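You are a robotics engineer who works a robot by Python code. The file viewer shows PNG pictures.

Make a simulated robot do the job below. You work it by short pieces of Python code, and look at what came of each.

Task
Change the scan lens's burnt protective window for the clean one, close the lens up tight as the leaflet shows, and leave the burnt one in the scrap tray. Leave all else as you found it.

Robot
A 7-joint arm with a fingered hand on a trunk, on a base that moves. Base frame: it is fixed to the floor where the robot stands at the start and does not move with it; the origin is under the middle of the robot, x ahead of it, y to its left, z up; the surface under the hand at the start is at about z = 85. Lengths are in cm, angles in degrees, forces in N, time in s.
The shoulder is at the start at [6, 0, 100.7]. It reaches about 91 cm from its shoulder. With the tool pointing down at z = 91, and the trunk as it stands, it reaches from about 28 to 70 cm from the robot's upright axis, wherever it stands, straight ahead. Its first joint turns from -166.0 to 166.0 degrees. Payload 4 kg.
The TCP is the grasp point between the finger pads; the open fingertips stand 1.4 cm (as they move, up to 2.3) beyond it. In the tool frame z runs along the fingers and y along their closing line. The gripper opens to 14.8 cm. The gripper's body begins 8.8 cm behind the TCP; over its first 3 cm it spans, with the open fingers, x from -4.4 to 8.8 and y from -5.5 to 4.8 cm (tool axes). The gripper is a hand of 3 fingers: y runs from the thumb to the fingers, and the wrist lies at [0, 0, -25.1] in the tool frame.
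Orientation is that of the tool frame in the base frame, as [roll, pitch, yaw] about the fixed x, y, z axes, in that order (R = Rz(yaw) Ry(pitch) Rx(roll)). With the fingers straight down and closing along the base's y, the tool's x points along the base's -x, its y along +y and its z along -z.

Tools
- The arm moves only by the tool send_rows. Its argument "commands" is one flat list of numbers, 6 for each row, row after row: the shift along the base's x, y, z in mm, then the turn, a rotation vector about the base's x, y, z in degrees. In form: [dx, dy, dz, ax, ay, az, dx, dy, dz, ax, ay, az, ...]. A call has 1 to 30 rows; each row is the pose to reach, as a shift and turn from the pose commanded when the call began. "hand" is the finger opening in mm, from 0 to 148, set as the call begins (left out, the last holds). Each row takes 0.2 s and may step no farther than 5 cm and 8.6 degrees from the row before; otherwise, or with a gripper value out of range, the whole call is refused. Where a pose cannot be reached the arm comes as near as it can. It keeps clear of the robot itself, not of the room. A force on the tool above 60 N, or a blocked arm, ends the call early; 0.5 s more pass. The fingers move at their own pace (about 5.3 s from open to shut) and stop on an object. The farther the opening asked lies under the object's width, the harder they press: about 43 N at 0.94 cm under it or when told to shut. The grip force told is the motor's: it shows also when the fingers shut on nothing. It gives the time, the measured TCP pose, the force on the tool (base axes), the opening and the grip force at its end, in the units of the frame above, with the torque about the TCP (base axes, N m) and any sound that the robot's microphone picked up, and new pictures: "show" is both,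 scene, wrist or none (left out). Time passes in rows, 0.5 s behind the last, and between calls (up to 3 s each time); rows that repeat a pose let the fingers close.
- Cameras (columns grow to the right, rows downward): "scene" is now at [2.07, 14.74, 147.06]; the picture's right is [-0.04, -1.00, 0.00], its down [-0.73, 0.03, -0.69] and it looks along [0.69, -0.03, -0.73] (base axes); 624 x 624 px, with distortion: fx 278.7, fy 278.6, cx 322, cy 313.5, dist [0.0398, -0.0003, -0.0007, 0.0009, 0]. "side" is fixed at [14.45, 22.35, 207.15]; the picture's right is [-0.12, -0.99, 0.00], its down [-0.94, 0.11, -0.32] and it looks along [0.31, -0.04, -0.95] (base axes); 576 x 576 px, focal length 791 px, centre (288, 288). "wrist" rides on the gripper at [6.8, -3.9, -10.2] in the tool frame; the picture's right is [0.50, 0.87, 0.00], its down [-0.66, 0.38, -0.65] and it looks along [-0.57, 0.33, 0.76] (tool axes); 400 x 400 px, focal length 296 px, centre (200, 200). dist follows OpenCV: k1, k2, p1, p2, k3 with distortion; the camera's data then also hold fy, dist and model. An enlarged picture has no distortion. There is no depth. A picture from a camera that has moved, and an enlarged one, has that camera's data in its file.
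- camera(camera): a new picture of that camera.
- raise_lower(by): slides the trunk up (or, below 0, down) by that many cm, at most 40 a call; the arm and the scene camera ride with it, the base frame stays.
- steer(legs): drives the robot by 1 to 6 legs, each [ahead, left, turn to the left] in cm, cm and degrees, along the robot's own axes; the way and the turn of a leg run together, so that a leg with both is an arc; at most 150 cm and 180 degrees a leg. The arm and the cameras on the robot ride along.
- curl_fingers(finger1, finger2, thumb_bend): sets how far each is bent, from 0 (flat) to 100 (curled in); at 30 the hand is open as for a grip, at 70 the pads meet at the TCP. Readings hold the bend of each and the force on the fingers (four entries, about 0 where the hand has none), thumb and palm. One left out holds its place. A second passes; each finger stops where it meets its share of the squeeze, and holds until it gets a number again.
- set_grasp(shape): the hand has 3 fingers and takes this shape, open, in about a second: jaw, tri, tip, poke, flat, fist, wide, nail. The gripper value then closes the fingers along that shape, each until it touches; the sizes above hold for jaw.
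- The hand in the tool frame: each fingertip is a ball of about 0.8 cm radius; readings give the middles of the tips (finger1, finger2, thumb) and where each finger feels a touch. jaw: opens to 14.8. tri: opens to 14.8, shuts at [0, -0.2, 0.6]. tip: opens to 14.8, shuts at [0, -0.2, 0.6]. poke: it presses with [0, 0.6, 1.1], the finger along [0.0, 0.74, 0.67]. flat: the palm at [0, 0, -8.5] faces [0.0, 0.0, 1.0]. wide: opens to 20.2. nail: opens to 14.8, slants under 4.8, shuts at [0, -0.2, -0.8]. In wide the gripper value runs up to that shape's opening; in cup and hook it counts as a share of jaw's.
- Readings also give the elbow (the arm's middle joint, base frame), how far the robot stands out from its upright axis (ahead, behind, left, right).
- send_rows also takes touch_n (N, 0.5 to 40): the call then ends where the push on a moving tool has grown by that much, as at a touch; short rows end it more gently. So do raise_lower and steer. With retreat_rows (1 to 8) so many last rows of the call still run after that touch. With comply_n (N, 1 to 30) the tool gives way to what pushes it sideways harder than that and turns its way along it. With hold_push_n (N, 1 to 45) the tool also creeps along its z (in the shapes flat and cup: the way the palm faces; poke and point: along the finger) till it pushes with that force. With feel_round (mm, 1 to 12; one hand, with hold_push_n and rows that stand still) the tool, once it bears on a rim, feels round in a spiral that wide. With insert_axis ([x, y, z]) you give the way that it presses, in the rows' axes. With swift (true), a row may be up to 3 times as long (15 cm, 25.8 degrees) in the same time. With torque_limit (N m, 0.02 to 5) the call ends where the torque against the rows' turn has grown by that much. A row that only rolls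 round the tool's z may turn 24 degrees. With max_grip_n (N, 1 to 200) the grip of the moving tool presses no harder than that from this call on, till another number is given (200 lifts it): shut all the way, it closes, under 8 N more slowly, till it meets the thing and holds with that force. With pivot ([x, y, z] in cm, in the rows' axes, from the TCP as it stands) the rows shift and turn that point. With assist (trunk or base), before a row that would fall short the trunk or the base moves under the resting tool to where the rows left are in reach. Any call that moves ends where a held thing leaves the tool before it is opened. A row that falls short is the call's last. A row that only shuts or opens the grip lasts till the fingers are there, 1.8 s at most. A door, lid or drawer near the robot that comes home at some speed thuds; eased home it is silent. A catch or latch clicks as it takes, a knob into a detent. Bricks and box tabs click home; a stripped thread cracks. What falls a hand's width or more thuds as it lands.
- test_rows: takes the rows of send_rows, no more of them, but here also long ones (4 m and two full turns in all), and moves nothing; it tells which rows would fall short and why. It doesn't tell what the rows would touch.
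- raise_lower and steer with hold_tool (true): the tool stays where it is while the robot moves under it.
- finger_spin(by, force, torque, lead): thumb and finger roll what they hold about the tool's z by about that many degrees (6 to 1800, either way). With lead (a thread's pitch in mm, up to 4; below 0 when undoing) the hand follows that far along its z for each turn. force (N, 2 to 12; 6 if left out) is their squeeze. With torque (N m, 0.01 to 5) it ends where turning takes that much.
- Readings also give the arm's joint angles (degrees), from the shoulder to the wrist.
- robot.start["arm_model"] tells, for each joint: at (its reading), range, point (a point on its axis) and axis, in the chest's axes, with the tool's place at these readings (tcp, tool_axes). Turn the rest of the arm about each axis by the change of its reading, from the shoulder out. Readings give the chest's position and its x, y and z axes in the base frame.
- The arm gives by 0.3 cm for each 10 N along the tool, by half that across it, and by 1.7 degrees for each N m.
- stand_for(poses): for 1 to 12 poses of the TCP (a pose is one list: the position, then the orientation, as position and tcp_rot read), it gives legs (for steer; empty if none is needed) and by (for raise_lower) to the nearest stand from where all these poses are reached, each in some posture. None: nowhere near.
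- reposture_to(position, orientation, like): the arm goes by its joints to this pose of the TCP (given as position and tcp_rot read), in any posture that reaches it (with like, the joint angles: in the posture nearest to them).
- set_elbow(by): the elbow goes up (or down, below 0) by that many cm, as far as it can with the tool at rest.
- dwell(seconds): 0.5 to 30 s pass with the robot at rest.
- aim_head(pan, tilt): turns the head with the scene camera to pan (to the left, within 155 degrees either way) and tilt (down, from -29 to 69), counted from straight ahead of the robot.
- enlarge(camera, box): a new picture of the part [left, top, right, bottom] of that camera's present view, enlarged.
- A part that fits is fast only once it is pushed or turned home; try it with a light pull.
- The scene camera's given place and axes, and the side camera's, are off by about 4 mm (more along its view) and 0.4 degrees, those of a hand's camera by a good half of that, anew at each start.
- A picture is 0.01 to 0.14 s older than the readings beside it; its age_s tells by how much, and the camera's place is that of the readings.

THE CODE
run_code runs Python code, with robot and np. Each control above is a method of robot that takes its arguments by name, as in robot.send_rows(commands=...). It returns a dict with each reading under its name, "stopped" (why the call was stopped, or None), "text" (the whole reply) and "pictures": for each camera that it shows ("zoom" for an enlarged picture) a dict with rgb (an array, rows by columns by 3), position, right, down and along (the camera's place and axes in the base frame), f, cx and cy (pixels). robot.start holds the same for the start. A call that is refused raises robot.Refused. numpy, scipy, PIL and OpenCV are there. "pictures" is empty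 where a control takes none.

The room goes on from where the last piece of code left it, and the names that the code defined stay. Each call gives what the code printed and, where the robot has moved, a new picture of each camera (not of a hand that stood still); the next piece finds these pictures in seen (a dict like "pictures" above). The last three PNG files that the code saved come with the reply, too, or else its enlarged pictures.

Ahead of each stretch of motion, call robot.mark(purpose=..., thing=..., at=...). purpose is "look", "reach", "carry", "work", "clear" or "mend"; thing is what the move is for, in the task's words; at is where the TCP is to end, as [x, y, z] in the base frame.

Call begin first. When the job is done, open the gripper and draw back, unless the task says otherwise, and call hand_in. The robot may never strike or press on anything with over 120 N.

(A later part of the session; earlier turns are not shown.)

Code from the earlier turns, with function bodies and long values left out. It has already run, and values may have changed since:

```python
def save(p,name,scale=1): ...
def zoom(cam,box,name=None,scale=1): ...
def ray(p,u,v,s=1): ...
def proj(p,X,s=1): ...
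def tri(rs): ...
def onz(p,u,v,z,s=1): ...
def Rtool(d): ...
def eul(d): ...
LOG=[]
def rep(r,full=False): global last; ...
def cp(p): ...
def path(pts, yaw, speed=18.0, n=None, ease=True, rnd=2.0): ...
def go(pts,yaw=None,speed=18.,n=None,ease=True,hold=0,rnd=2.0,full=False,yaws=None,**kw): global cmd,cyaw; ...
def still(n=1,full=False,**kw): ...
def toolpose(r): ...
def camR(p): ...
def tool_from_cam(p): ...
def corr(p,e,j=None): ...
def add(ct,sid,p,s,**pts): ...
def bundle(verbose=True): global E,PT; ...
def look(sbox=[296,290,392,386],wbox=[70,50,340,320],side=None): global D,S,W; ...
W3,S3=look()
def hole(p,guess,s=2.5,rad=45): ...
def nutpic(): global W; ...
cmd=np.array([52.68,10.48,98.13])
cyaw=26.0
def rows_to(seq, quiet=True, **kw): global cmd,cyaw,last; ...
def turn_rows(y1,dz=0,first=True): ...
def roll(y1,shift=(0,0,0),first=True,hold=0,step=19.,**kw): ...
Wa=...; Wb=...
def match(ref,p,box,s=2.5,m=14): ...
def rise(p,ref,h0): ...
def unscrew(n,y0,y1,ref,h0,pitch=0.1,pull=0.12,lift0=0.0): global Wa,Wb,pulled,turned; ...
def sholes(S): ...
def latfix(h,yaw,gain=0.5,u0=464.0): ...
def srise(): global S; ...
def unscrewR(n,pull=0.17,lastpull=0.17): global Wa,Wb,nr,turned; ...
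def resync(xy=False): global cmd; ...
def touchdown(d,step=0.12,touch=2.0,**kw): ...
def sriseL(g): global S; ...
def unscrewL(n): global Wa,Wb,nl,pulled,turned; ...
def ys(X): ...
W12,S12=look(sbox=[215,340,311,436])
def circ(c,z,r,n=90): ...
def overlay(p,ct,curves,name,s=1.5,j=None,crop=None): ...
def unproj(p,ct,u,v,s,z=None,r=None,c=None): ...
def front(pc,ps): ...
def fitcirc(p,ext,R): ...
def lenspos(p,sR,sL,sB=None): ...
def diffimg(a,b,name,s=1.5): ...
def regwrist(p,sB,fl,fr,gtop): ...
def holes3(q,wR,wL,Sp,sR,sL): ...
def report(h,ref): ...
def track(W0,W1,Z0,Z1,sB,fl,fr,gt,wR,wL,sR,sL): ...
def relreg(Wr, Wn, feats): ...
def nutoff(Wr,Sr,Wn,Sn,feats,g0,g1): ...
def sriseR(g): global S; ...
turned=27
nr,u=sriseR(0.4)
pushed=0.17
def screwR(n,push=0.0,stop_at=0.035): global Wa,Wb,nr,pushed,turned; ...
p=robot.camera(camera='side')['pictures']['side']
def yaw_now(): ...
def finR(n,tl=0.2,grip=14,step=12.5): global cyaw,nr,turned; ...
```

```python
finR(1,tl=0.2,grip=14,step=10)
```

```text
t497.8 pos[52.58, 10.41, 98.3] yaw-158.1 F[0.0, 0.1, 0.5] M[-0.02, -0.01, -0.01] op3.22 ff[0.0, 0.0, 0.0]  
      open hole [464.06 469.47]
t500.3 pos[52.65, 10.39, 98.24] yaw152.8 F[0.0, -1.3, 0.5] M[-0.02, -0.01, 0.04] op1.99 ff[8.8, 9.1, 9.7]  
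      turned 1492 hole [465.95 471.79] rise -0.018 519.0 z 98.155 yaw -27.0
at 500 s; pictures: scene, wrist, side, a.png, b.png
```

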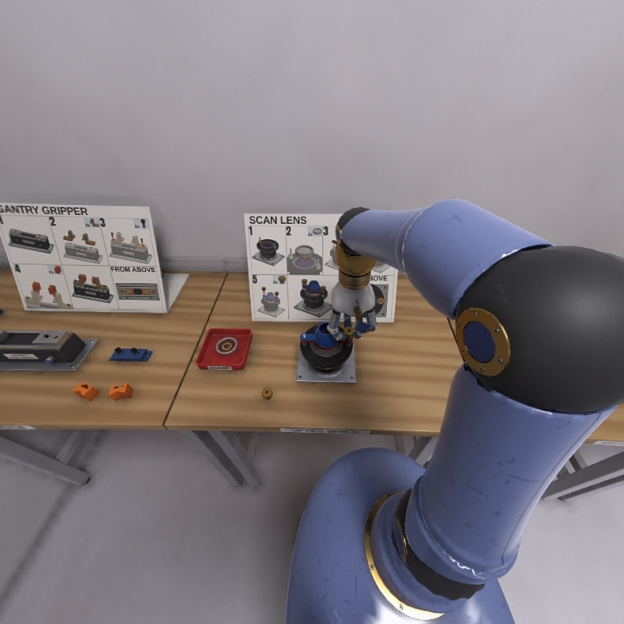

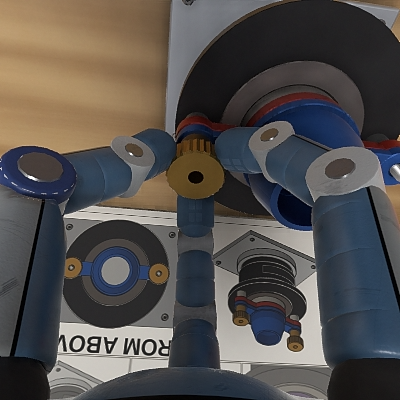

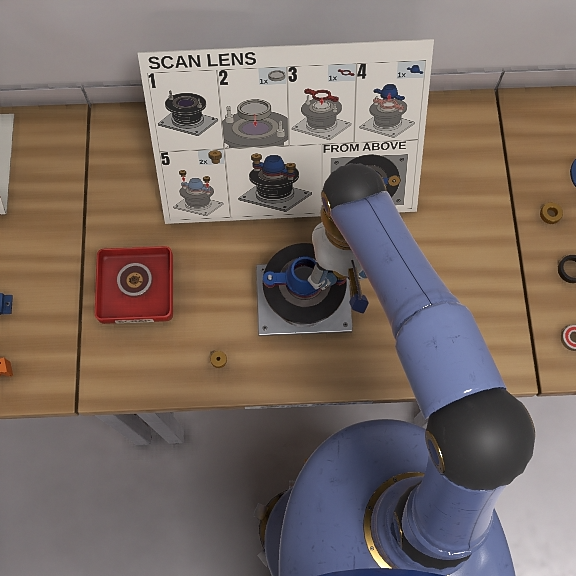

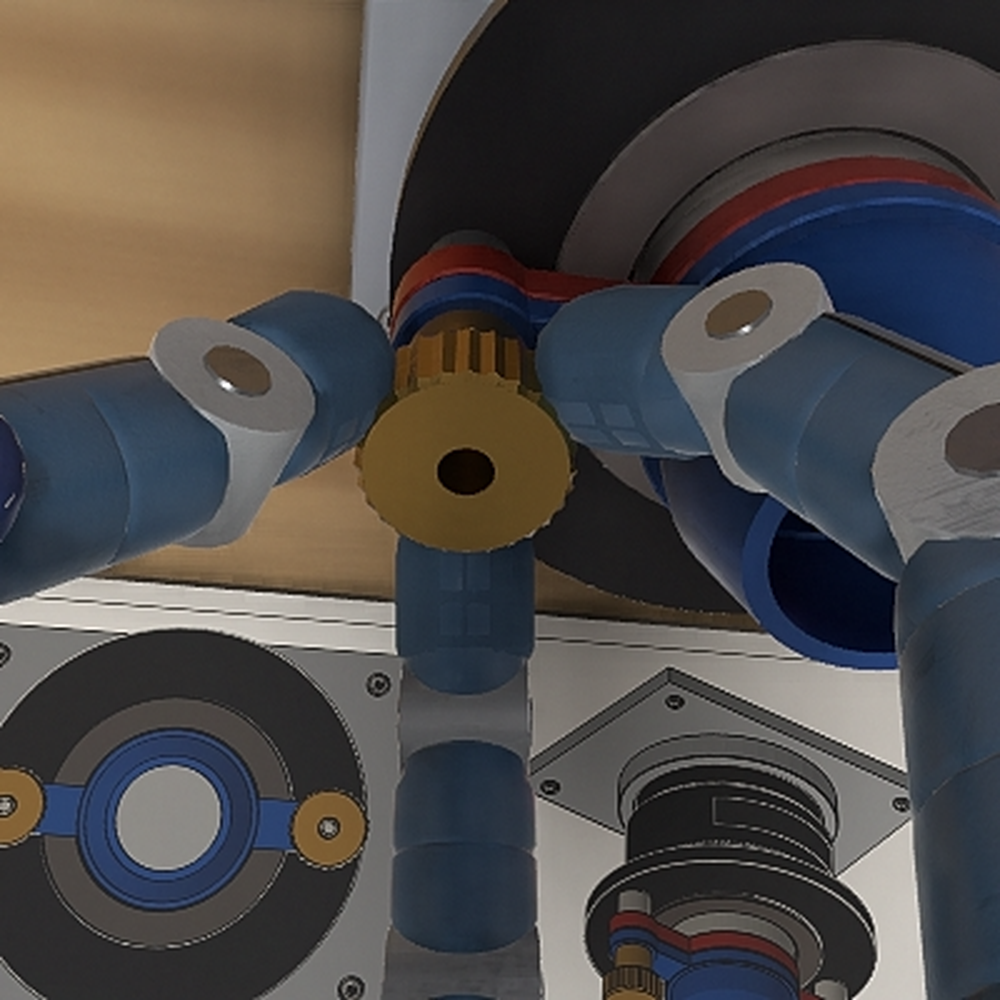

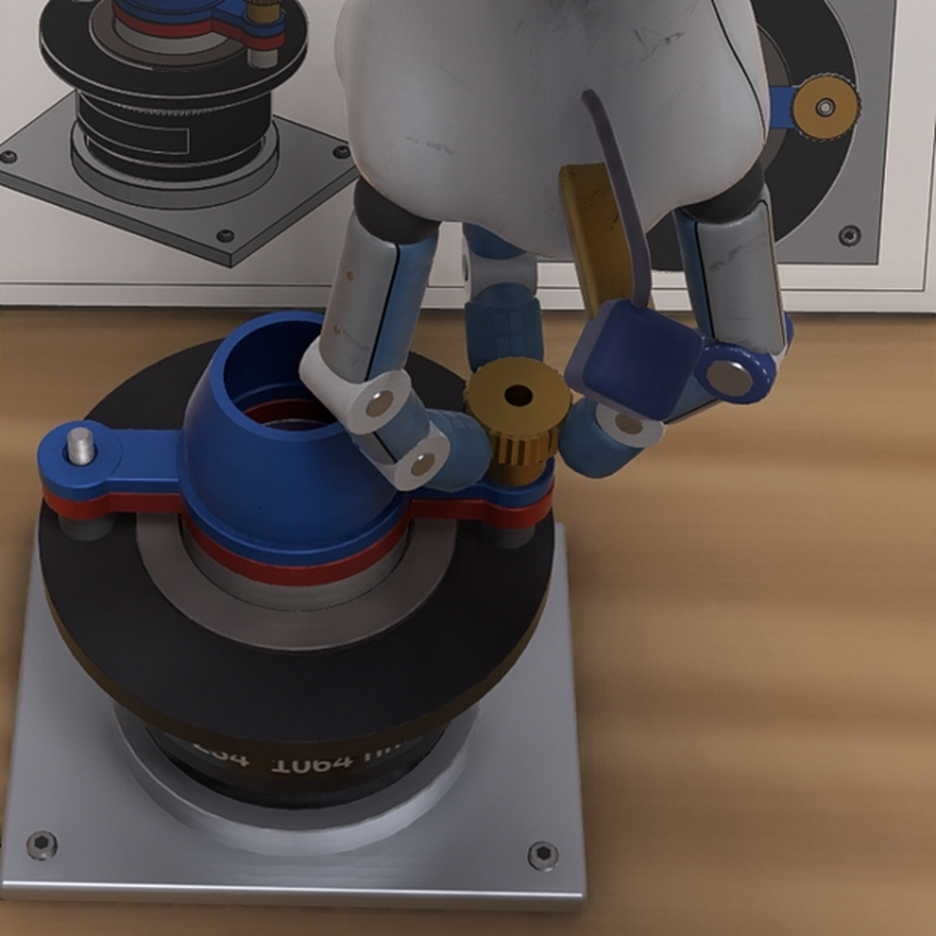

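```python
finR(2,tl=0.2,grip=14,step=12.5)
```

```text
t502.4 pos[52.61, 10.55, 98.24] yaw-158.0 F[-0.2, -0.4, -0.1] M[-0.03, 0.01, 0.03] op3.18 ff[0.0, 0.0, 0.1]  
      open hole [463.18 471.84]
t505.0 pos[52.67, 10.3, 98.21] yaw153.3 F[-0.7, 0.2, -2.1] M[-0.04, 0.01, 0.09] op2.19 ff[11.1, 10.8, 12.1]  
      turned 1541 hole [463.96 469.24] rise -0.026 519.0 z 98.143 yaw -27.0
t507.5 pos[52.62, 10.43, 98.52] yaw-158.2 F[0.0, -0.6, 0.2] M[0.0, 0.0, -0.03] op3.22 ff[0.0, 0.0, 0.1]  
      open hole [464.62 463.35]
t509.6 pos[52.46, 10.42, 98.33] yaw153.0 F[-0.6, 0.8, 0.3] M[0.0, 0.01, 0.15] op2.31 ff[12.0, 14.4, 12.2]  
      turned 1590 hole [461.12 475.09] rise -0.038 519.2 z 98.131 yaw -27.0
time_s: 509.6
position: [52.46, 10.42, 98.33]
tcp_rot: [-179.7, 0.0, 153.0]
contact_force: [-0.6, 0.8, 0.3]
moment: [0.0, 0.01, 0.15]
opening: 2.31
grasp_force: 14.2
shape: tip
bend: [65.0, 65.0, 64.0]
finger forces: [12.0, 14.4, 0.1, 0.0, 12.2, 0.0]
fingertips: [[1.63, 0.55, 0.49], [-1.39, 1.18, 0.53], [0.01, -1.78, 0.46]]
touch: [[1.14, 0.55, 0.47], [-1.12, 0.76, 0.52], [-0.13, -1.29, 0.45]]
joint angles: [-3.3, 5.2, 8.8, 110.3, -1.1, 64.8, -50.4]
elbow: [22.63, 4.12, 133.75]
joints allow a turn about the tool's z of: [220.0, -120.0]
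trunk travel left (down, up): [-44.2, 14.8]
robot x, y, heading: [10.11, 2.87, 0.2]
stands out: [48.7, 33.2, 32.9, 29.3]
chest position: [9.97, 3.01, 100.66]
chest axes: [[1.0, 0.0001, 0.0], [-0.0001, 1.0, -0.0001], [0.0, 0.0001, 1.0]]
head pan, tilt: [-2.6, 46.7]
at 510 s; pictures: scene, wrist, side, a.png, b.png
```

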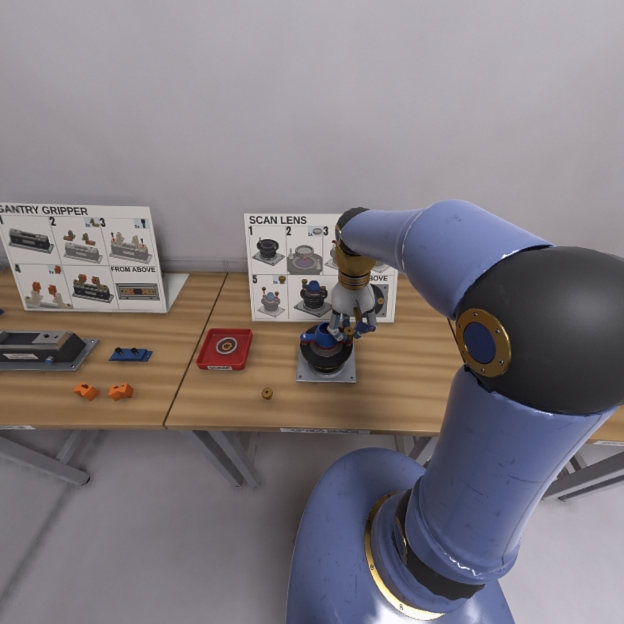

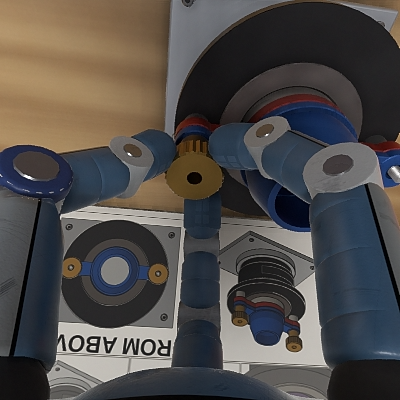

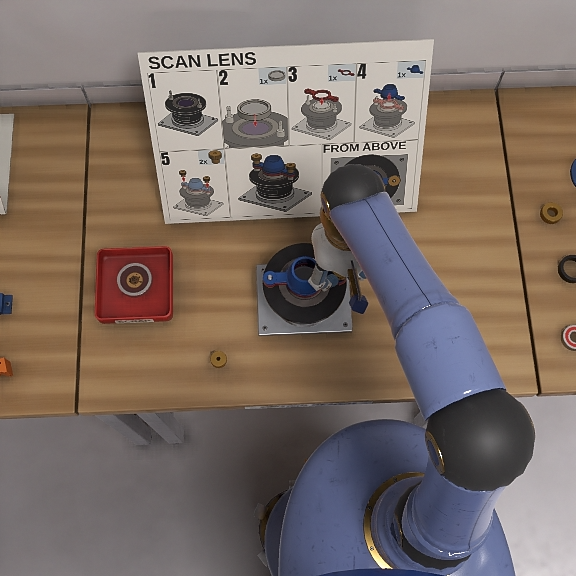

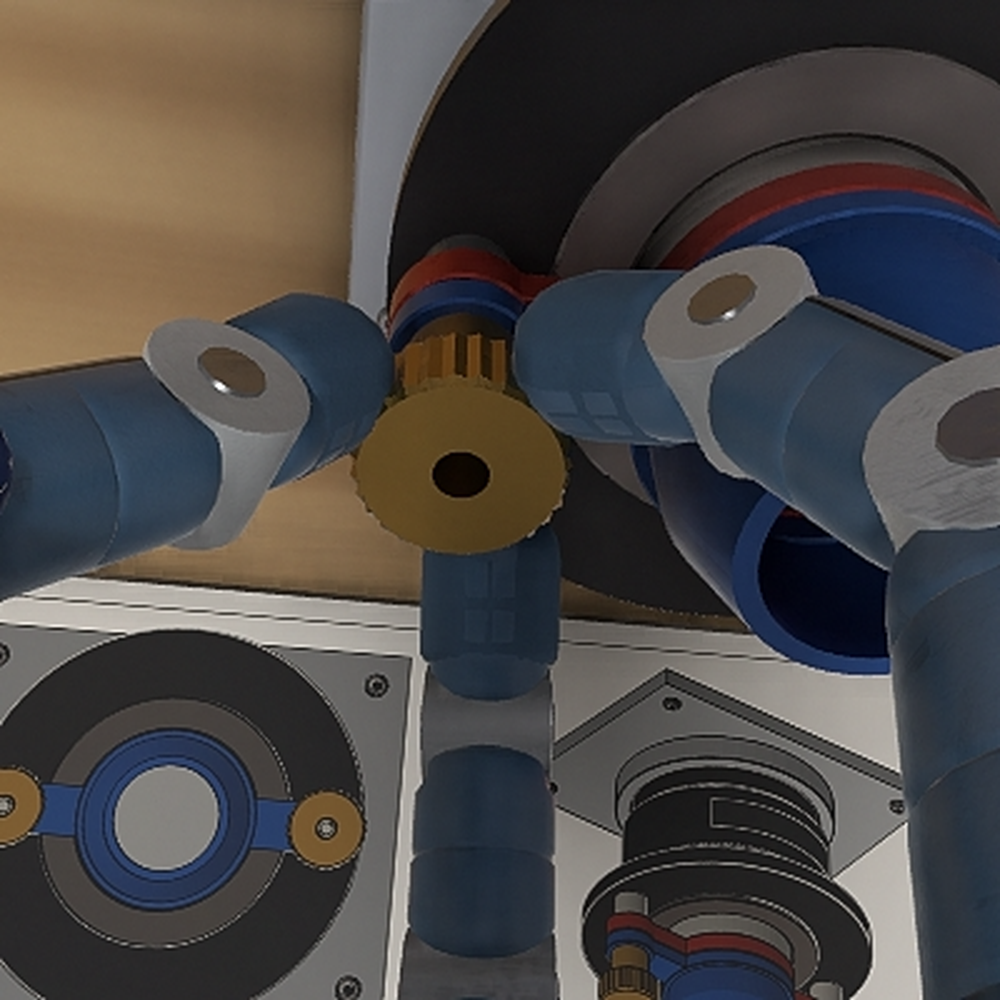

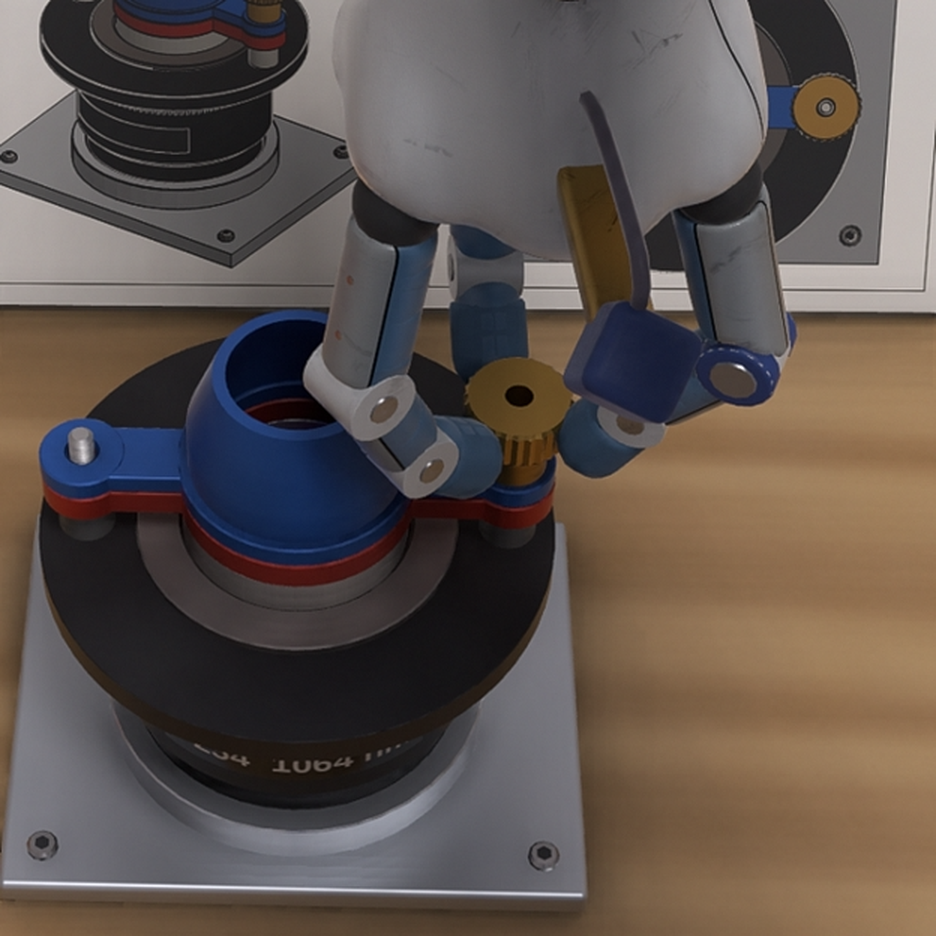

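```python
S=zoom('scene',[296,290,392,386])
from PIL import Image
def crop(p,b,s=1.5,k=4):
    a=Image.fromarray(np.asarray(p['rgb']).astype('uint8'));b=[int(v/s) for v in b];c=a.crop(b);return c.resize((c.width*k,c.height*k),Image.BICUBIC)
A=crop(S3,(20,290,600,600),k=3);B=crop(S,(20,290,600,600),k=3)
im=Image.new('RGB',(A.width,A.height*2));im.paste(A,(0,0));im.paste(B,(0,A.height));im.save('a.png')
for nm,b in dict(base=(500,820,580,890),noz=(190,305,300,440),ring=(200,520,340,600),lear=(35,480,180,530),rear=(480,495,560,535)).items():
    print(nm,match(S3,S,b,s=1.5,m=6))
for l in LOG[:24]:
    print(l['time_s'],l['position'],l['tcp_rot'][2],l['moment'],l['opening'],l['stopped'])
```

```text
base [0.13 0.5 ]
noz [0.42 0.18]
ring [ 1.09 -0.15]
lear [ 0.62 -0.57]
rear [0.31 0.78]
1.5 [45.41, 11.23, 113.69] -180.0 [0.0, 0.0, 0.0] 14.79 None
2.4 [45.34, 11.23, 113.66] -180.0 [0.01, -0.01, 0.01] 14.79 None
6.1 [52.16, 10.04, 102.02] 176.0 [0.01, 0.02, 0.0] 4.34 None
7.5 [52.83, 10.41, 98.19] 176.0 [0.04, 0.01, 0.01] 4.34 None
9.2 [52.76, 10.52, 98.15] 176.0 [-0.01, -0.01, -0.02] 3.25 None
10.5 [52.75, 10.51, 98.14] 176.0 [0.04, 0.01, -0.01] 3.36 None
11.1 [52.8, 10.48, 98.14] 176.0 [-0.01, 0.04, -0.02] 3.22 None
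15.0 [52.6, 10.53, 98.21] -154.3 [0.03, -0.02, -0.01] 3.87 None
16.1 [52.49, 10.47, 98.31] 149.0 [-0.01, 0.01, 0.07] 4.11 None
18.6 [52.53, 10.43, 98.25] -156.8 [-0.02, 0.04, -0.06] 2.54 None
20.6 [52.74, 10.48, 98.1] 148.9 [0.0, 0.04, 0.07] 3.29 None
22.9 [52.56, 10.29, 98.12] -157.2 [0.0, 0.08, -0.02] 2.08 None
25.0 [52.5, 10.4, 98.26] 148.9 [-0.01, 0.02, 0.01] 3.37 None
27.3 [52.53, 10.41, 98.26] -157.1 [-0.02, 0.03, -0.04] 1.99 None
29.5 [52.72, 10.34, 98.15] 149.0 [0.02, 0.04, 0.04] 3.32 None
31.6 [52.7, 10.33, 98.26] -157.0 [0.0, 0.01, -0.01] 1.99 None
33.7 [52.55, 10.5, 98.43] 150.6 [-0.02, 0.03, 0.01] 3.27 None
35.7 [52.68, 10.54, 98.36] -156.7 [-0.04, 0.02, -0.02] 2.07 None
37.8 [52.73, 10.49, 98.42] 150.7 [0.03, -0.01, 0.0] 3.3 None
40.0 [52.57, 10.47, 98.33] -156.2 [0.04, -0.01, -0.01] 2.12 None
42.1 [52.6, 10.43, 98.28] 149.8 [0.0, 0.02, 0.0] 3.27 None
44.2 [52.59, 10.45, 98.34] -155.6 [-0.01, -0.03, -0.04] 2.2 None
46.3 [52.6, 10.38, 98.37] 149.5 [0.04, 0.04, -0.03] 3.22 None
48.2 [52.74, 10.43, 98.39] -155.7 [0.02, 0.03, -0.03] 2.31 None
at 510 s; pictures: a.png
```

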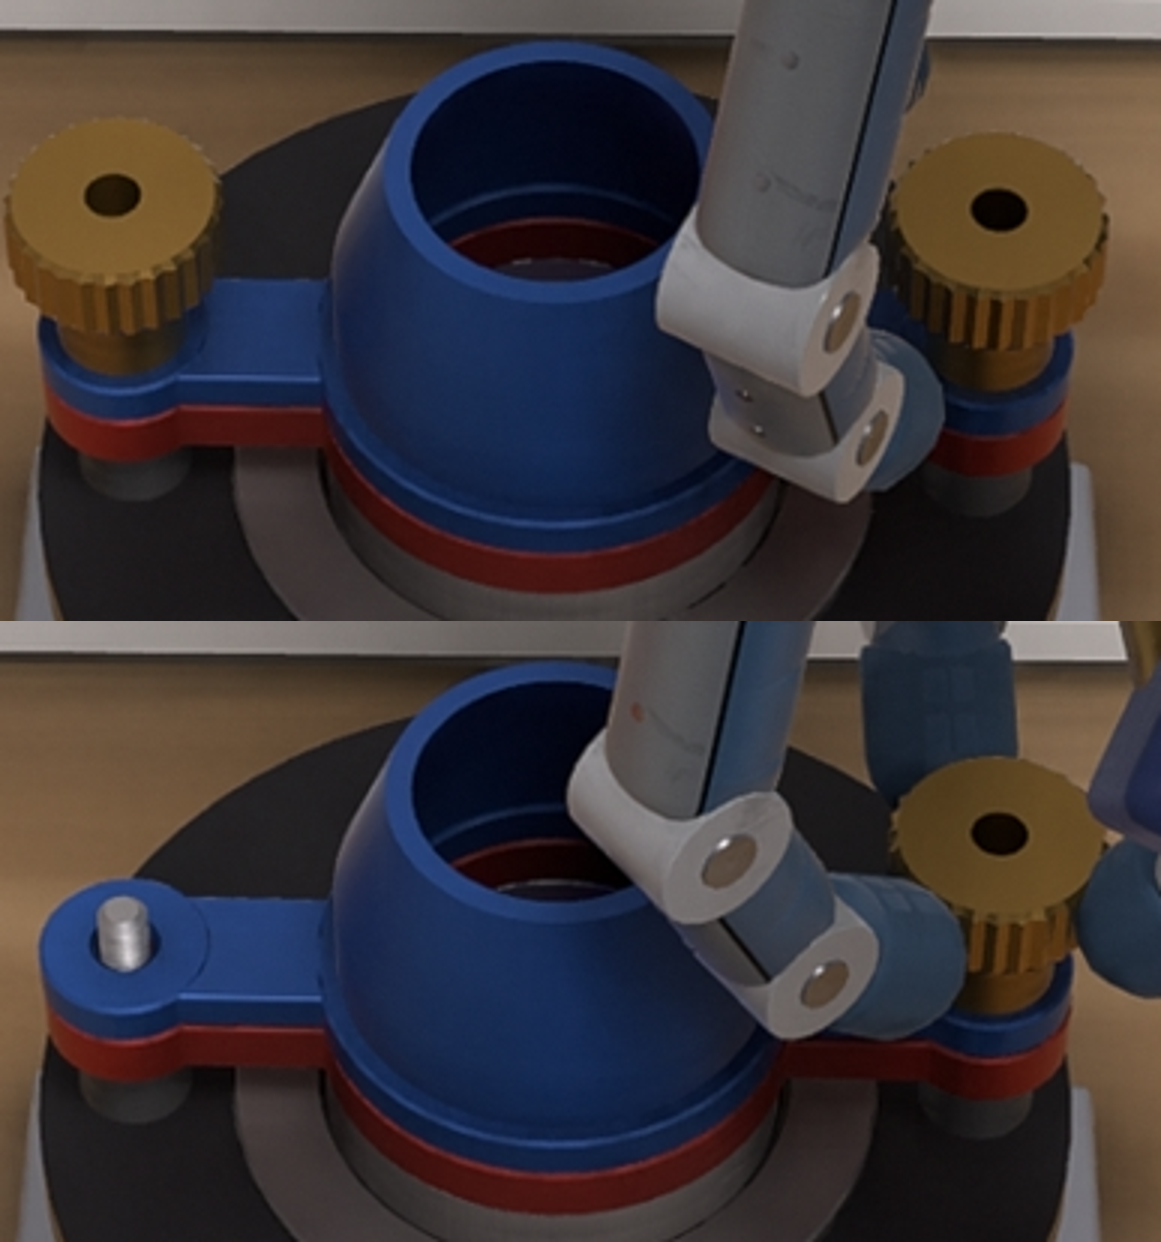

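```python
for k,v in list(globals().items()):
    if isinstance(v,dict) and 'rgb' in v and 'position' in v and v['position'][2]>130:
        print(k,np.shape(v['rgb']),np.round(v['position'],3),round(v['f'],1),round(v['cx'],1),round(v['cy'],1),np.round(v['along'],4))
for l in LOG[:11]+LOG[-2:]:
    print(l['time_s'],l['chest position'],l['chest axes'][0],l['text'][-200:].replace('\n',' | ') if l['time_s'] in (15.0,) else '')
print(LOG[7]['text'])
```

```text
[ 0.31 -0.04 -0.95]
p (576, 576, 3) [ 14.45  22.35 207.15] 791.3 288.0 288.0 [ 0.31 -0.04 -0.95]
zs (576, 576, 3) [ 14.45  22.35 207.15] 4382.4 193.8 304.6 [ 0.31 -0.04 -0.95]
zc (624, 624, 3) [  2.07  14.74 147.06] 2483.7 400.9 280.6 [ 0.69 -0.03 -0.73]
zs2 (576, 576, 3) [ 14.45  22.35 207.15] 4747.6 -822.0 912.0 [ 0.31 -0.04 -0.95]
zs3 (576, 576, 3) [ 14.45  22.35 207.15] 4557.7 1169.3 305.3 [ 0.31 -0.04 -0.95]
zc2 (624, 624, 3) [  2.07  14.74 147.06] 567.8 306.4 338.6 [ 0.69 -0.03 -0.73]
f1 (624, 624, 3) [  2.07  14.74 147.06] 1453.2 63.5 433.8 [ 0.69 -0.03 -0.73]
f2 (576, 576, 3) [ 14.45  22.35 207.15] 4557.7 -184.3 910.1 [ 0.31 -0.04 -0.95]
f3 (576, 576, 3) [ 14.45  22.35 207.15] 4747.6 12.0 1368.0 [ 0.31 -0.04 -0.95]
zc1 (624, 624, 3) [ 11.98  17.72 147.06] 2353.7 269.9 -4.1 [ 0.69 -0.03 -0.73]
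zk1 (624, 624, 3) [ 11.98  17.72 147.06] 3491.4 -968.7 343.0 [ 0.69 -0.03 -0.73]
zc2_ (624, 624, 3) [ 11.99  17.72 147.06] 1813.3 169.3 153.0 [ 0.69 -0.03 -0.73]
zs2_ (576, 576, 3) [ 14.45  22.35 207.15] 4382.4 193.8 304.6 [ 0.31 -0.04 -0.95]
S (624, 624, 3) [ 11.99  17.72 147.09] 1813.3 169.3 153.0 [ 0.69 -0.03 -0.73]
S3 (624, 624, 3) [ 11.99  17.71 147.06] 1813.3 169.3 153.0 [ 0.69 -0.03 -0.73]
S4 (624, 624, 3) [ 11.98  17.75 147.05] 1813.3 169.3 153.0 [ 0.69 -0.03 -0.73]
S5 (624, 624, 3) [ 12.    17.7  147.06] 1813.3 169.3 153.0 [ 0.69 -0.03 -0.73]
S6 (624, 624, 3) [ 11.99  17.72 147.06] 1813.3 169.3 153.0 [ 0.69 -0.03 -0.73]
s_ (624, 624, 3) [ 11.99  17.72 147.06] 1813.3 169.3 153.0 [ 0.69 -0.03 -0.73]
D (576, 576, 3) [ 14.45  22.35 207.15] 4382.4 193.8 304.6 [ 0.31 -0.04 -0.95]
S7 (624, 624, 3) [ 12.    17.72 147.05] 1813.3 169.3 153.0 [ 0.69 -0.03 -0.73]
S8 (624, 624, 3) [ 11.98  17.71 147.06] 1823.8 -84.3 -172.7 [ 0.69 -0.03 -0.73]
S9 (624, 624, 3) [ 11.98  17.71 147.06] 1823.8 -84.3 -172.7 [ 0.69 -0.03 -0.73]
S11 (624, 624, 3) [ 12.01  17.72 147.06] 1813.3 337.8 153.0 [ 0.69 -0.03 -0.73]
LfreeS (624, 624, 3) [ 11.98  17.72 147.09] 1813.3 169.3 153.0 [ 0.69 -0.03 -0.73]
S12 (624, 624, 3) [ 11.99  17.72 147.09] 1820.7 695.6 -171.9 [ 0.69 -0.03 -0.73]
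Sx (624, 624, 3) [ 11.99  17.72 147.09] 2902.6 270.4 36.0 [ 0.69 -0.03 -0.73]
S14 (624, 624, 3) [ 11.99  17.72 147.09] 1813.3 273.1 153.0 [ 0.69 -0.03 -0.73]
S15 (624, 624, 3) [ 11.99  17.71 147.09] 1813.3 273.1 153.0 [ 0.69 -0.03 -0.73]
S16 (624, 624, 3) [ 12.    17.72 147.09] 1813.3 273.1 153.0 [ 0.69 -0.03 -0.73]
S17 (624, 624, 3) [ 11.99  17.71 147.09] 1816.2 -147.3 87.8 [ 0.69 -0.03 -0.73]
Sred0 (624, 624, 3) [ 11.99  17.71 147.09] 1813.3 273.1 153.0 [ 0.69 -0.03 -0.73]
Dred0 (576, 576, 3) [ 14.45  22.35 207.15] 4382.4 193.8 304.6 [ 0.31 -0.04 -0.95]
S19 (624, 624, 3) [ 11.99  17.72 147.09] 1813.3 273.1 153.0 [ 0.69 -0.03 -0.73]
S20 (624, 624, 3) [ 12.    17.71 147.09] 1813.3 273.1 153.0 [ 0.69 -0.03 -0.73]
S21 (624, 624, 3) [ 12.    17.72 147.09] 1813.3 273.1 153.0 [ 0.69 -0.03 -0.73]
S22 (624, 624, 3) [ 11.99  17.71 147.09] 1826.8 -406.3 -204.5 [ 0.69 -0.03 -0.73]
S23 (624, 624, 3) [ 11.99  17.72 147.09] 1813.3 273.1 153.0 [ 0.69 -0.03 -0.73]
Dwin0 (576, 576, 3) [ 14.45  22.35 207.15] 4382.4 193.8 304.6 [ 0.31 -0.04 -0.95]
Swin0 (624, 624, 3) [ 11.99  17.72 147.09] 1813.3 273.1 153.0 [ 0.69 -0.03 -0.73]
S24 (624, 624, 3) [ 11.99  17.72 147.09] 1813.3 273.1 153.0 [ 0.69 -0.03 -0.73]
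S25 (624, 624, 3) [ 11.96  17.7  147.09] 1813.3 273.1 153.0 [ 0.69 -0.03 -0.73]
S26 (624, 624, 3) [ 11.99  17.72 147.09] 1813.3 273.1 153.0 [ 0.69 -0.03 -0.73]
St (624, 624, 3) [ 11.99  17.72 147.09] 1816.2 920.0 55.5 [ 0.69 -0.03 -0.73]
S27 (624, 624, 3) [ 11.99  17.72 147.09] 1816.2 920.0 55.5 [ 0.69 -0.03 -0.73]
sd (576, 576, 3) [ 14.45  22.35 207.15] 791.3 288.0 288.0 [ 0.31 -0.04 -0.95]
sc (624, 624, 3) [ 11.99  17.72 147.09] 278.7 322.0 313.5 [ 0.69 -0.03 -0.73]
S29 (624, 624, 3) [ 12.    17.71 147.09] 1817.7 -372.1 379.9 [ 0.69 -0.03 -0.73]
S30 (624, 624, 3) [ 12.02  17.7  147.09] 1817.7 -372.1 379.9 [ 0.69 -0.03 -0.73]
Sempty (624, 624, 3) [ 12.02  17.7  147.09] 1813.3 273.1 153.0 [ 0.69 -0.03 -0.73]
S32 (624, 624, 3) [ 12.    17.7  147.09] 1817.7 -372.1 379.9 [ 0.69 -0.03 -0.73]
S33 (624, 624, 3) [ 11.99  17.72 147.09] 1813.3 273.1 153.0 [ 0.69 -0.03 -0.73]
S34 (624, 624, 3) [ 11.99  17.71 147.09] 1813.3 273.1 153.0 [ 0.69 -0.03 -0.73]
S36 (624, 624, 3) [ 11.99  17.72 147.09] 1813.3 273.1 153.0 [ 0.69 -0.03 -0.73]
S37 (624, 624, 3) [ 11.98  17.72 147.09] 1813.3 273.1 153.0 [ 0.69 -0.03 -0.73]
S38 (624, 624, 3) [ 11.97  17.71 147.09] 1826.8 -406.3 -204.5 [ 0.69 -0.03 -0.73]
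S39 (624, 624, 3) [ 11.97  17.72 147.09] 1826.8 -406.3 -204.5 [ 0.69 -0.03 -0.73]
Sz (624, 624, 3) [ 11.99  17.71 147.09] 3885.5 -1145.2 -670.3 [ 0.69 -0.03 -0.73]
S41 (624, 624, 3) [ 12.    17.73 147.09] 1813.3 273.1 153.0 [ 0.69 -0.03 -0.73]
Z41 (624, 624, 3) [ 12.    17.73 147.09] 2898.7 270.4 88.6 [ 0.69 -0.03 -0.73]
Dn (576, 576, 3) [ 14.45  22.35 207.15] 4382.4 193.8 304.6 [ 0.31 -0.04 -0.95]
S42 (624, 624, 3) [ 12.    17.72 147.09] 1813.3 273.1 153.0 [ 0.69 -0.03 -0.73]
Z42 (624, 624, 3) [ 12.    17.72 147.09] 2898.7 270.4 88.6 [ 0.69 -0.03 -0.73]
S43 (624, 624, 3) [ 12.    17.72 147.09] 1813.3 273.1 153.0 [ 0.69 -0.03 -0.73]
Z43 (624, 624, 3) [ 12.    17.72 147.09] 2898.7 270.4 88.6 [ 0.69 -0.03 -0.73]
S44 (624, 624, 3) [ 11.99  17.72 147.09] 1813.3 273.1 153.0 [ 0.69 -0.03 -0.73]
S45 (624, 624, 3) [ 12.    17.71 147.09] 1813.3 273.1 153.0 [ 0.69 -0.03 -0.73]
S47 (624, 624, 3) [ 12.    17.72 147.09] 1816.2 -147.3 87.8 [ 0.69 -0.03 -0.73]
S48 (624, 624, 3) [ 12.    17.72 147.09] 1813.3 273.1 153.0 [ 0.69 -0.03 -0.73]
Z48 (624, 624, 3) [ 12.    17.72 147.09] 2898.7 270.4 88.6 [ 0.69 -0.03 -0.73]
S49 (624, 624, 3) [ 11.96  17.72 147.09] 1813.3 273.1 153.0 [ 0.69 -0.03 -0.73]
S50 (624, 624, 3) [ 11.98  17.71 147.09] 1813.3 273.1 153.0 [ 0.69 -0.03 -0.73]
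S51 (624, 624, 3) [ 12.    17.71 147.09] 1823.8 -84.3 -172.7 [ 0.69 -0.03 -0.73]
Snoz (624, 624, 3) [ 12.    17.71 147.09] 2898.7 270.4 88.6 [ 0.69 -0.03 -0.73]
SnozB (624, 624, 3) [ 12.    17.71 147.09] 1813.3 169.3 153.0 [ 0.69 -0.03 -0.73]
Dnoz (576, 576, 3) [ 14.45  22.35 207.15] 4382.4 193.8 304.6 [ 0.31 -0.04 -0.95]
S52 (624, 624, 3) [ 11.99  17.72 147.09] 1823.8 -84.3 -172.7 [ 0.69 -0.03 -0.73]
S53 (624, 624, 3) [ 12.    17.72 147.09] 1813.3 169.3 153.0 [ 0.69 -0.03 -0.73]
Z53 (624, 624, 3) [ 12.    17.72 147.09] 2898.7 270.4 88.6 [ 0.69 -0.03 -0.73]
S54 (624, 624, 3) [ 11.95  17.75 147.09] 1813.3 169.3 153.0 [ 0.69 -0.03 -0.73]
1.5 [10.01, 2.95, 100.63] [1.0, 0.0, -0.0003] 
2.4 [9.97, 3.0, 100.63] [1.0, 0.0, 0.0] 
6.1 [9.97, 3.01, 100.63] [1.0, 0.0, 0.0] 
7.5 [9.98, 3.0, 100.63] [1.0, 0.0, 0.0] 
9.2 [9.97, 3.02, 100.63] [1.0, 0.0001, 0.0001] 
10.5 [9.97, 3.02, 100.63] [1.0, 0.0001, 0.0001] 
11.1 [9.97, 3.03, 100.63] [1.0, 0.0001, 0.0] 
15.0 [9.98, 2.99, 100.63] [1.0, -0.0001, -0.0001] 47.7, 33.2, 32.8, 29.3] | chest position: [9.98, 2.99, 100.63] | chest axes: [[1.0, -0.0001, -0.0001], [0.0001, 1.0, 0.0], [0.0001, 0.0, 1.0]] | head pan, tilt: [-2.6, 46.7] | fingers rolled: -30.0 | strokes: 1
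16.1 [9.96, 3.0, 100.63] [1.0, 0.0, 0.0001] 
18.6 [9.94, 3.0, 100.63] [1.0, 0.0, 0.0003] 
20.6 [9.96, 3.0, 100.63] [1.0, 0.0, 0.0001] 
507.5 [9.98, 3.01, 100.66] [1.0, 0.0, 0.0] 
509.6 [9.97, 3.01, 100.66] [1.0, 0.0001, 0.0] 
time_s: 15.0
position: [52.6, 10.53, 98.21]
tcp_rot: [-179.9, 0.0, -154.3]
contact_force: [0.1, 0.1, 0.3]
mean force: [-0.21, 0.71, 0.76]
moment: [0.03, -0.02, -0.01]
opening: 3.87
grasp_force: 0.0
shape: tip
bend: [62.0, 63.0, 60.0]
finger forces: [0.0, 0.8, 0.1, 0.1, 0.0, 0.1]
fingertips: [[1.99, 1.25, 0.45], [-2.02, 1.01, 0.41], [-0.08, -2.32, 0.41]]
touch: [-, [-3.3, 2.72, -0.72], -]
joint angles: [-10.7, 5.3, 0.9, 110.1, -0.2, 64.6, -103.9]
elbow: [22.31, 4.13, 134.08]
trunk travel left (down, up): [-44.2, 14.8]
robot x, y, heading: [10.11, 2.86, 0.2]
stands out: [47.7, 33.2, 32.8, 29.3]
chest position: [9.98, 2.99, 100.63]
chest axes: [[1.0, -0.0001, -0.0001], [0.0001, 1.0, 0.0], [0.0001, 0.0, 1.0]]
head pan, tilt: [-2.6, 46.7]
fingers rolled: -30.0
strokes: 1
at 510 s; pictures: none, as the robot has not moved
```

```python
def holef(p,g,s=1.5):
    a=np.asarray(p['rgb']).astype(float);G=a[...,0]*0.6+a[...,1]*0.4
    u,v=hole(p,g,s,22)[0]/s
    yy,xx=np.mgrid[:G.shape[0],:G.shape[1]]+0.5
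    for it in range(3):
        rr=np.hypot((xx-u)/9.3,(yy-v)/7.2)
        hi=np.median(G[(rr>1.4)&(rr<1.9)]);m=rr<1.4
        w=np.clip((0.85*hi-G)/(0.85*hi-0.5*hi),0,1)*m
        u,v=(w*xx).sum()/w.sum(),(w*yy).sum()/w.sum()
    return np.array([u,v])*s
for k in ['zc2_','S3','S4','S5','S6','S7','S']:
    p=globals()[k];d=match(S3,p,(500,820,580,890),s=1.5,m=5);d2=match(S3,p,(150,640,450,790),s=1.5,m=5)
    try: print(k,'d',d,d2,'R',holef(p,(519.5,393))-d2,'L',holef(p,(75.9,387))-d2)
    except Exception as e: print(k,e)
```

```text
zc2_ d [ 0.02 -0.03] [ 0.02 -0.  ] R [504.98 427.24] L [ 75.87 387.26]
S3 d [ 0.01 -0.01] [0.01 0.01] R [519.09 394.66] L [ 75.85 387.24]
S4 d [ 0.6  -0.29] [ 0.78 -0.23] R [519.1  394.64] L [ 76.06 387.2 ]
S5 d [-0.4   0.17] [-0.52  0.17] R [494.71 394.28] L [ 75.81 387.35]
S6 d [ 0.04 -0.04] [0.07 0.01] R [519.29 392.44] L [ 75.87 387.26]
S7 d [0.09 0.02] [0.12 0.09] R [481.66 392.24] L [ 75.84 387.26]
S d [0.13 0.5 ] [0.27 0.59] R [519.01 395.48] L [113.03 412.55]
at 510 s; pictures: none, as the robot has not moved
```

```python
robot.mark(purpose='clear',thing='right thumb nut',at=[52.4,10.4,101.6])
p0=cmd.copy()
seq=[(p0,cyaw),(p0+[0,0,0.5],cyaw+4),(p0+[0,0,1.7],cyaw+10),(p0+[-0.2,0.05,3.4],cyaw+17)]
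r=rows_to(seq,hand=33)
print('rise released',sriseR(0))
save(S,'b.png',1.5)
if not r['stopped']:
    robot.mark(purpose='reach',thing='left thumb nut',at=[44,30,87.4])
    r=go([[50.5,15,103],[46.5,25,102],[44,30,95],[44,30,89.6]],yaw=56,hand=37,speed=18)
    W=zoom('wrist',[70,50,340,320],'a.png',2.5)
```

```text
t511.7 pos[52.38, 10.4, 101.73] yaw170.0 F[-0.3, 0.0, -0.1] M[0.0, 0.0, -0.01] op3.5 ff[0.0, 0.1, 0.0]  
rise released (np.float64(0.014920401286313818), np.float64(513.3313713194887))
t 515.0 stop None pos [44.06, 30.13, 89.78] rot [-179.7, 0.1, -124.1] F [-0.5, 1.5, -0.6] M [0.02, 0.0, 0.03] open 3.87 gf 0.1 
   ff [0.0, 0.0, 0.1, 0.0, 0.0, 0.0] tips [[2.32, 1.32, 0.52], [-2.23, 1.27, 0.59], [0.0, -2.7, 0.45]]
    {"joints allow a turn about the tool's z of": [280.0, -130.0]}
   cmd [44.  30.  89.6] 56.0
at 515 s; pictures: scene, wrist, side, b.png, a.png
```

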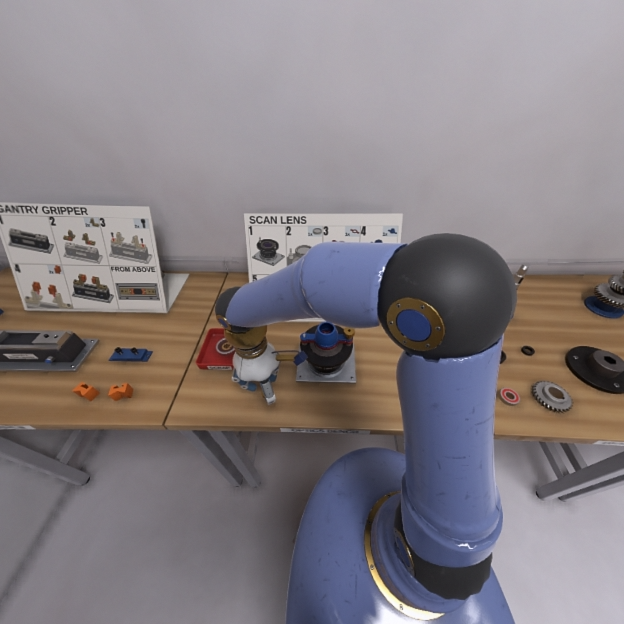

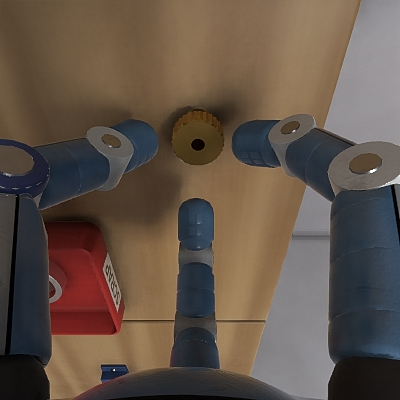

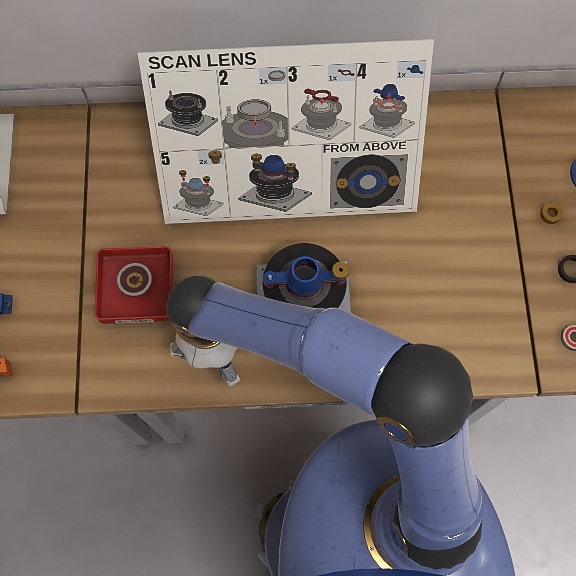

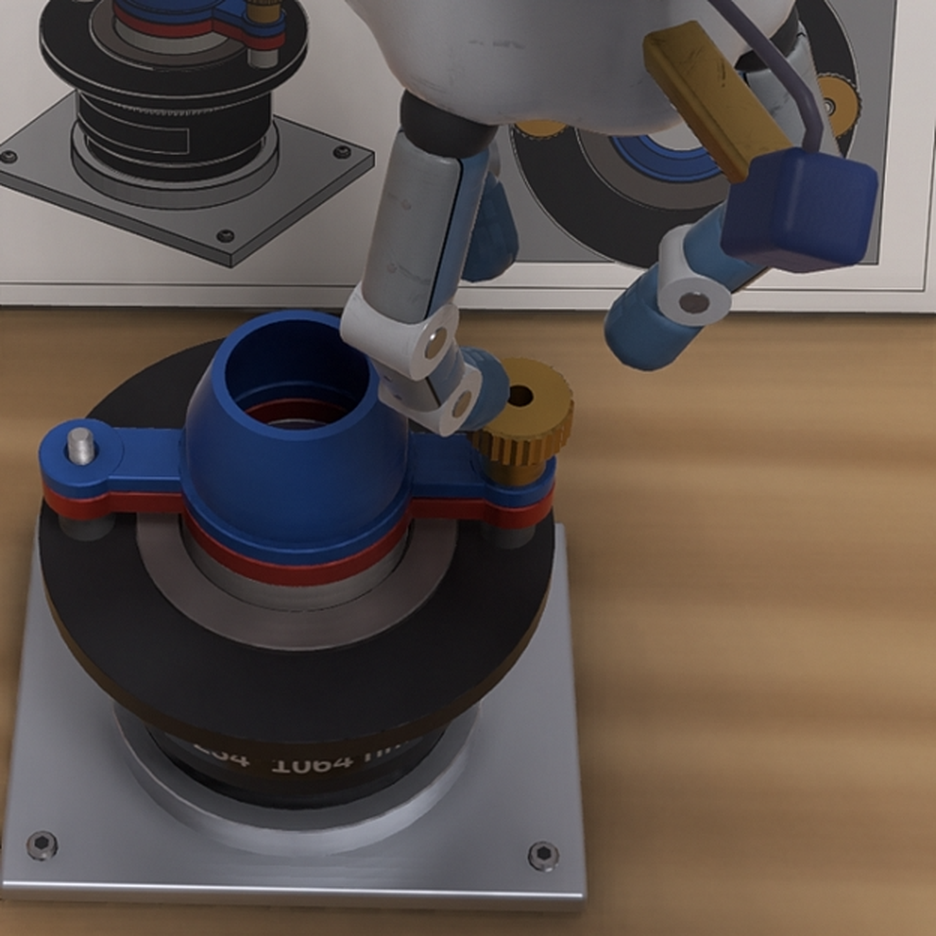

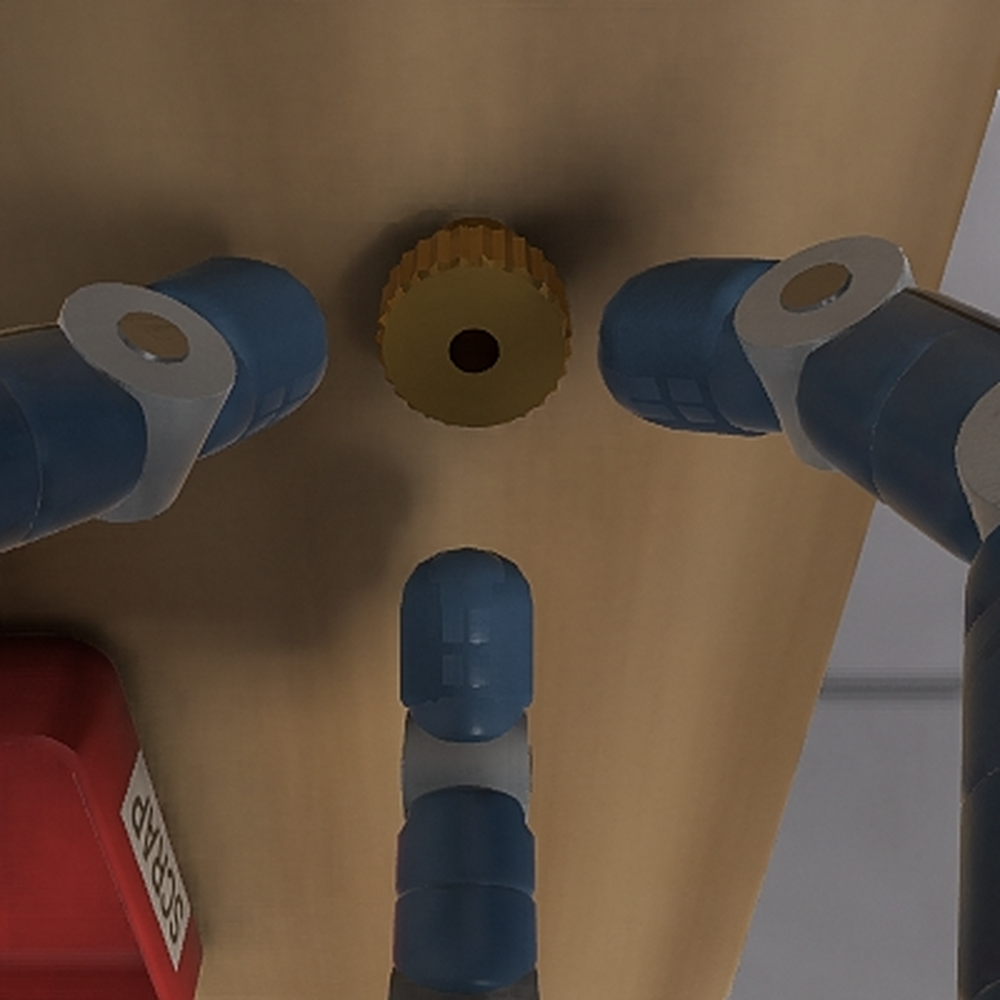

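```python
print('right rise released',sriseR(0));Stight=S
d2=match(S3,S,(500,820,580,890),s=1.5,m=5);print(holef(S,(519.5,393))-d2)
h=hole(W,(474,350))[0];print(h)
def ray(p,u,v,s=2.5):
    d=np.array(p['along'])+np.array(p['right'])*(u/s-p['cx'])/p['f']+np.array(p['down'])*(v/s-p['cy'])/p['f']
    return np.array(p['position'],float),d
o,d=ray(W,*h)
for z in (87.3,87.5,87.7): print(z,o+d*(z-o[2])/d[2])
h12=hole(W12,(464,472))[0];o2,d2=ray(W12,*h12);print(h12,o2)
print(tool_from_cam(W)[0])
fx=latfix(h,56,0.8);print(fx)
r=go(np.array([44,30,87.36])+fx,n=4,touch_n=4)
h=nutpic();print(h);save(W,'a.png',2.5)
```

```text
right rise released (np.float64(-0.01283370821007758), np.float64(519.324903971619))
[519.3  395.01]
[474.37 351.09]
87.3 [44.14 29.88 87.3 ]
87.5 [44.13 29.77 87.5 ]
87.7 [44.12 29.65 87.7 ]
[464.5  473.37] [43.45 22.23 97.6 ]
[44.06 30.2  89.98]
[-0.1   0.01  0.  ]
t 516.3 stop None pos [44.02, 30.19, 87.5] rot [-179.8, 0.0, -124.2] F [-0.4, -0.6, 0.1] M [0.0, 0.01, -0.04] open 3.87 gf 0.1 
   ff [0.1, 0.0, 0.1, 0.0, 0.0, 0.0] tips [[2.32, 1.32, 0.52], [-2.23, 1.27, 0.59], [0.0, -2.7, 0.45]]
    {"joints allow a turn about the tool's z of": [280.0, -130.0]}
   cmd [43.9  30.01 87.36] 56.0
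[456.86 454.07]
at 516 s; pictures: scene, wrist, side, a.png
```

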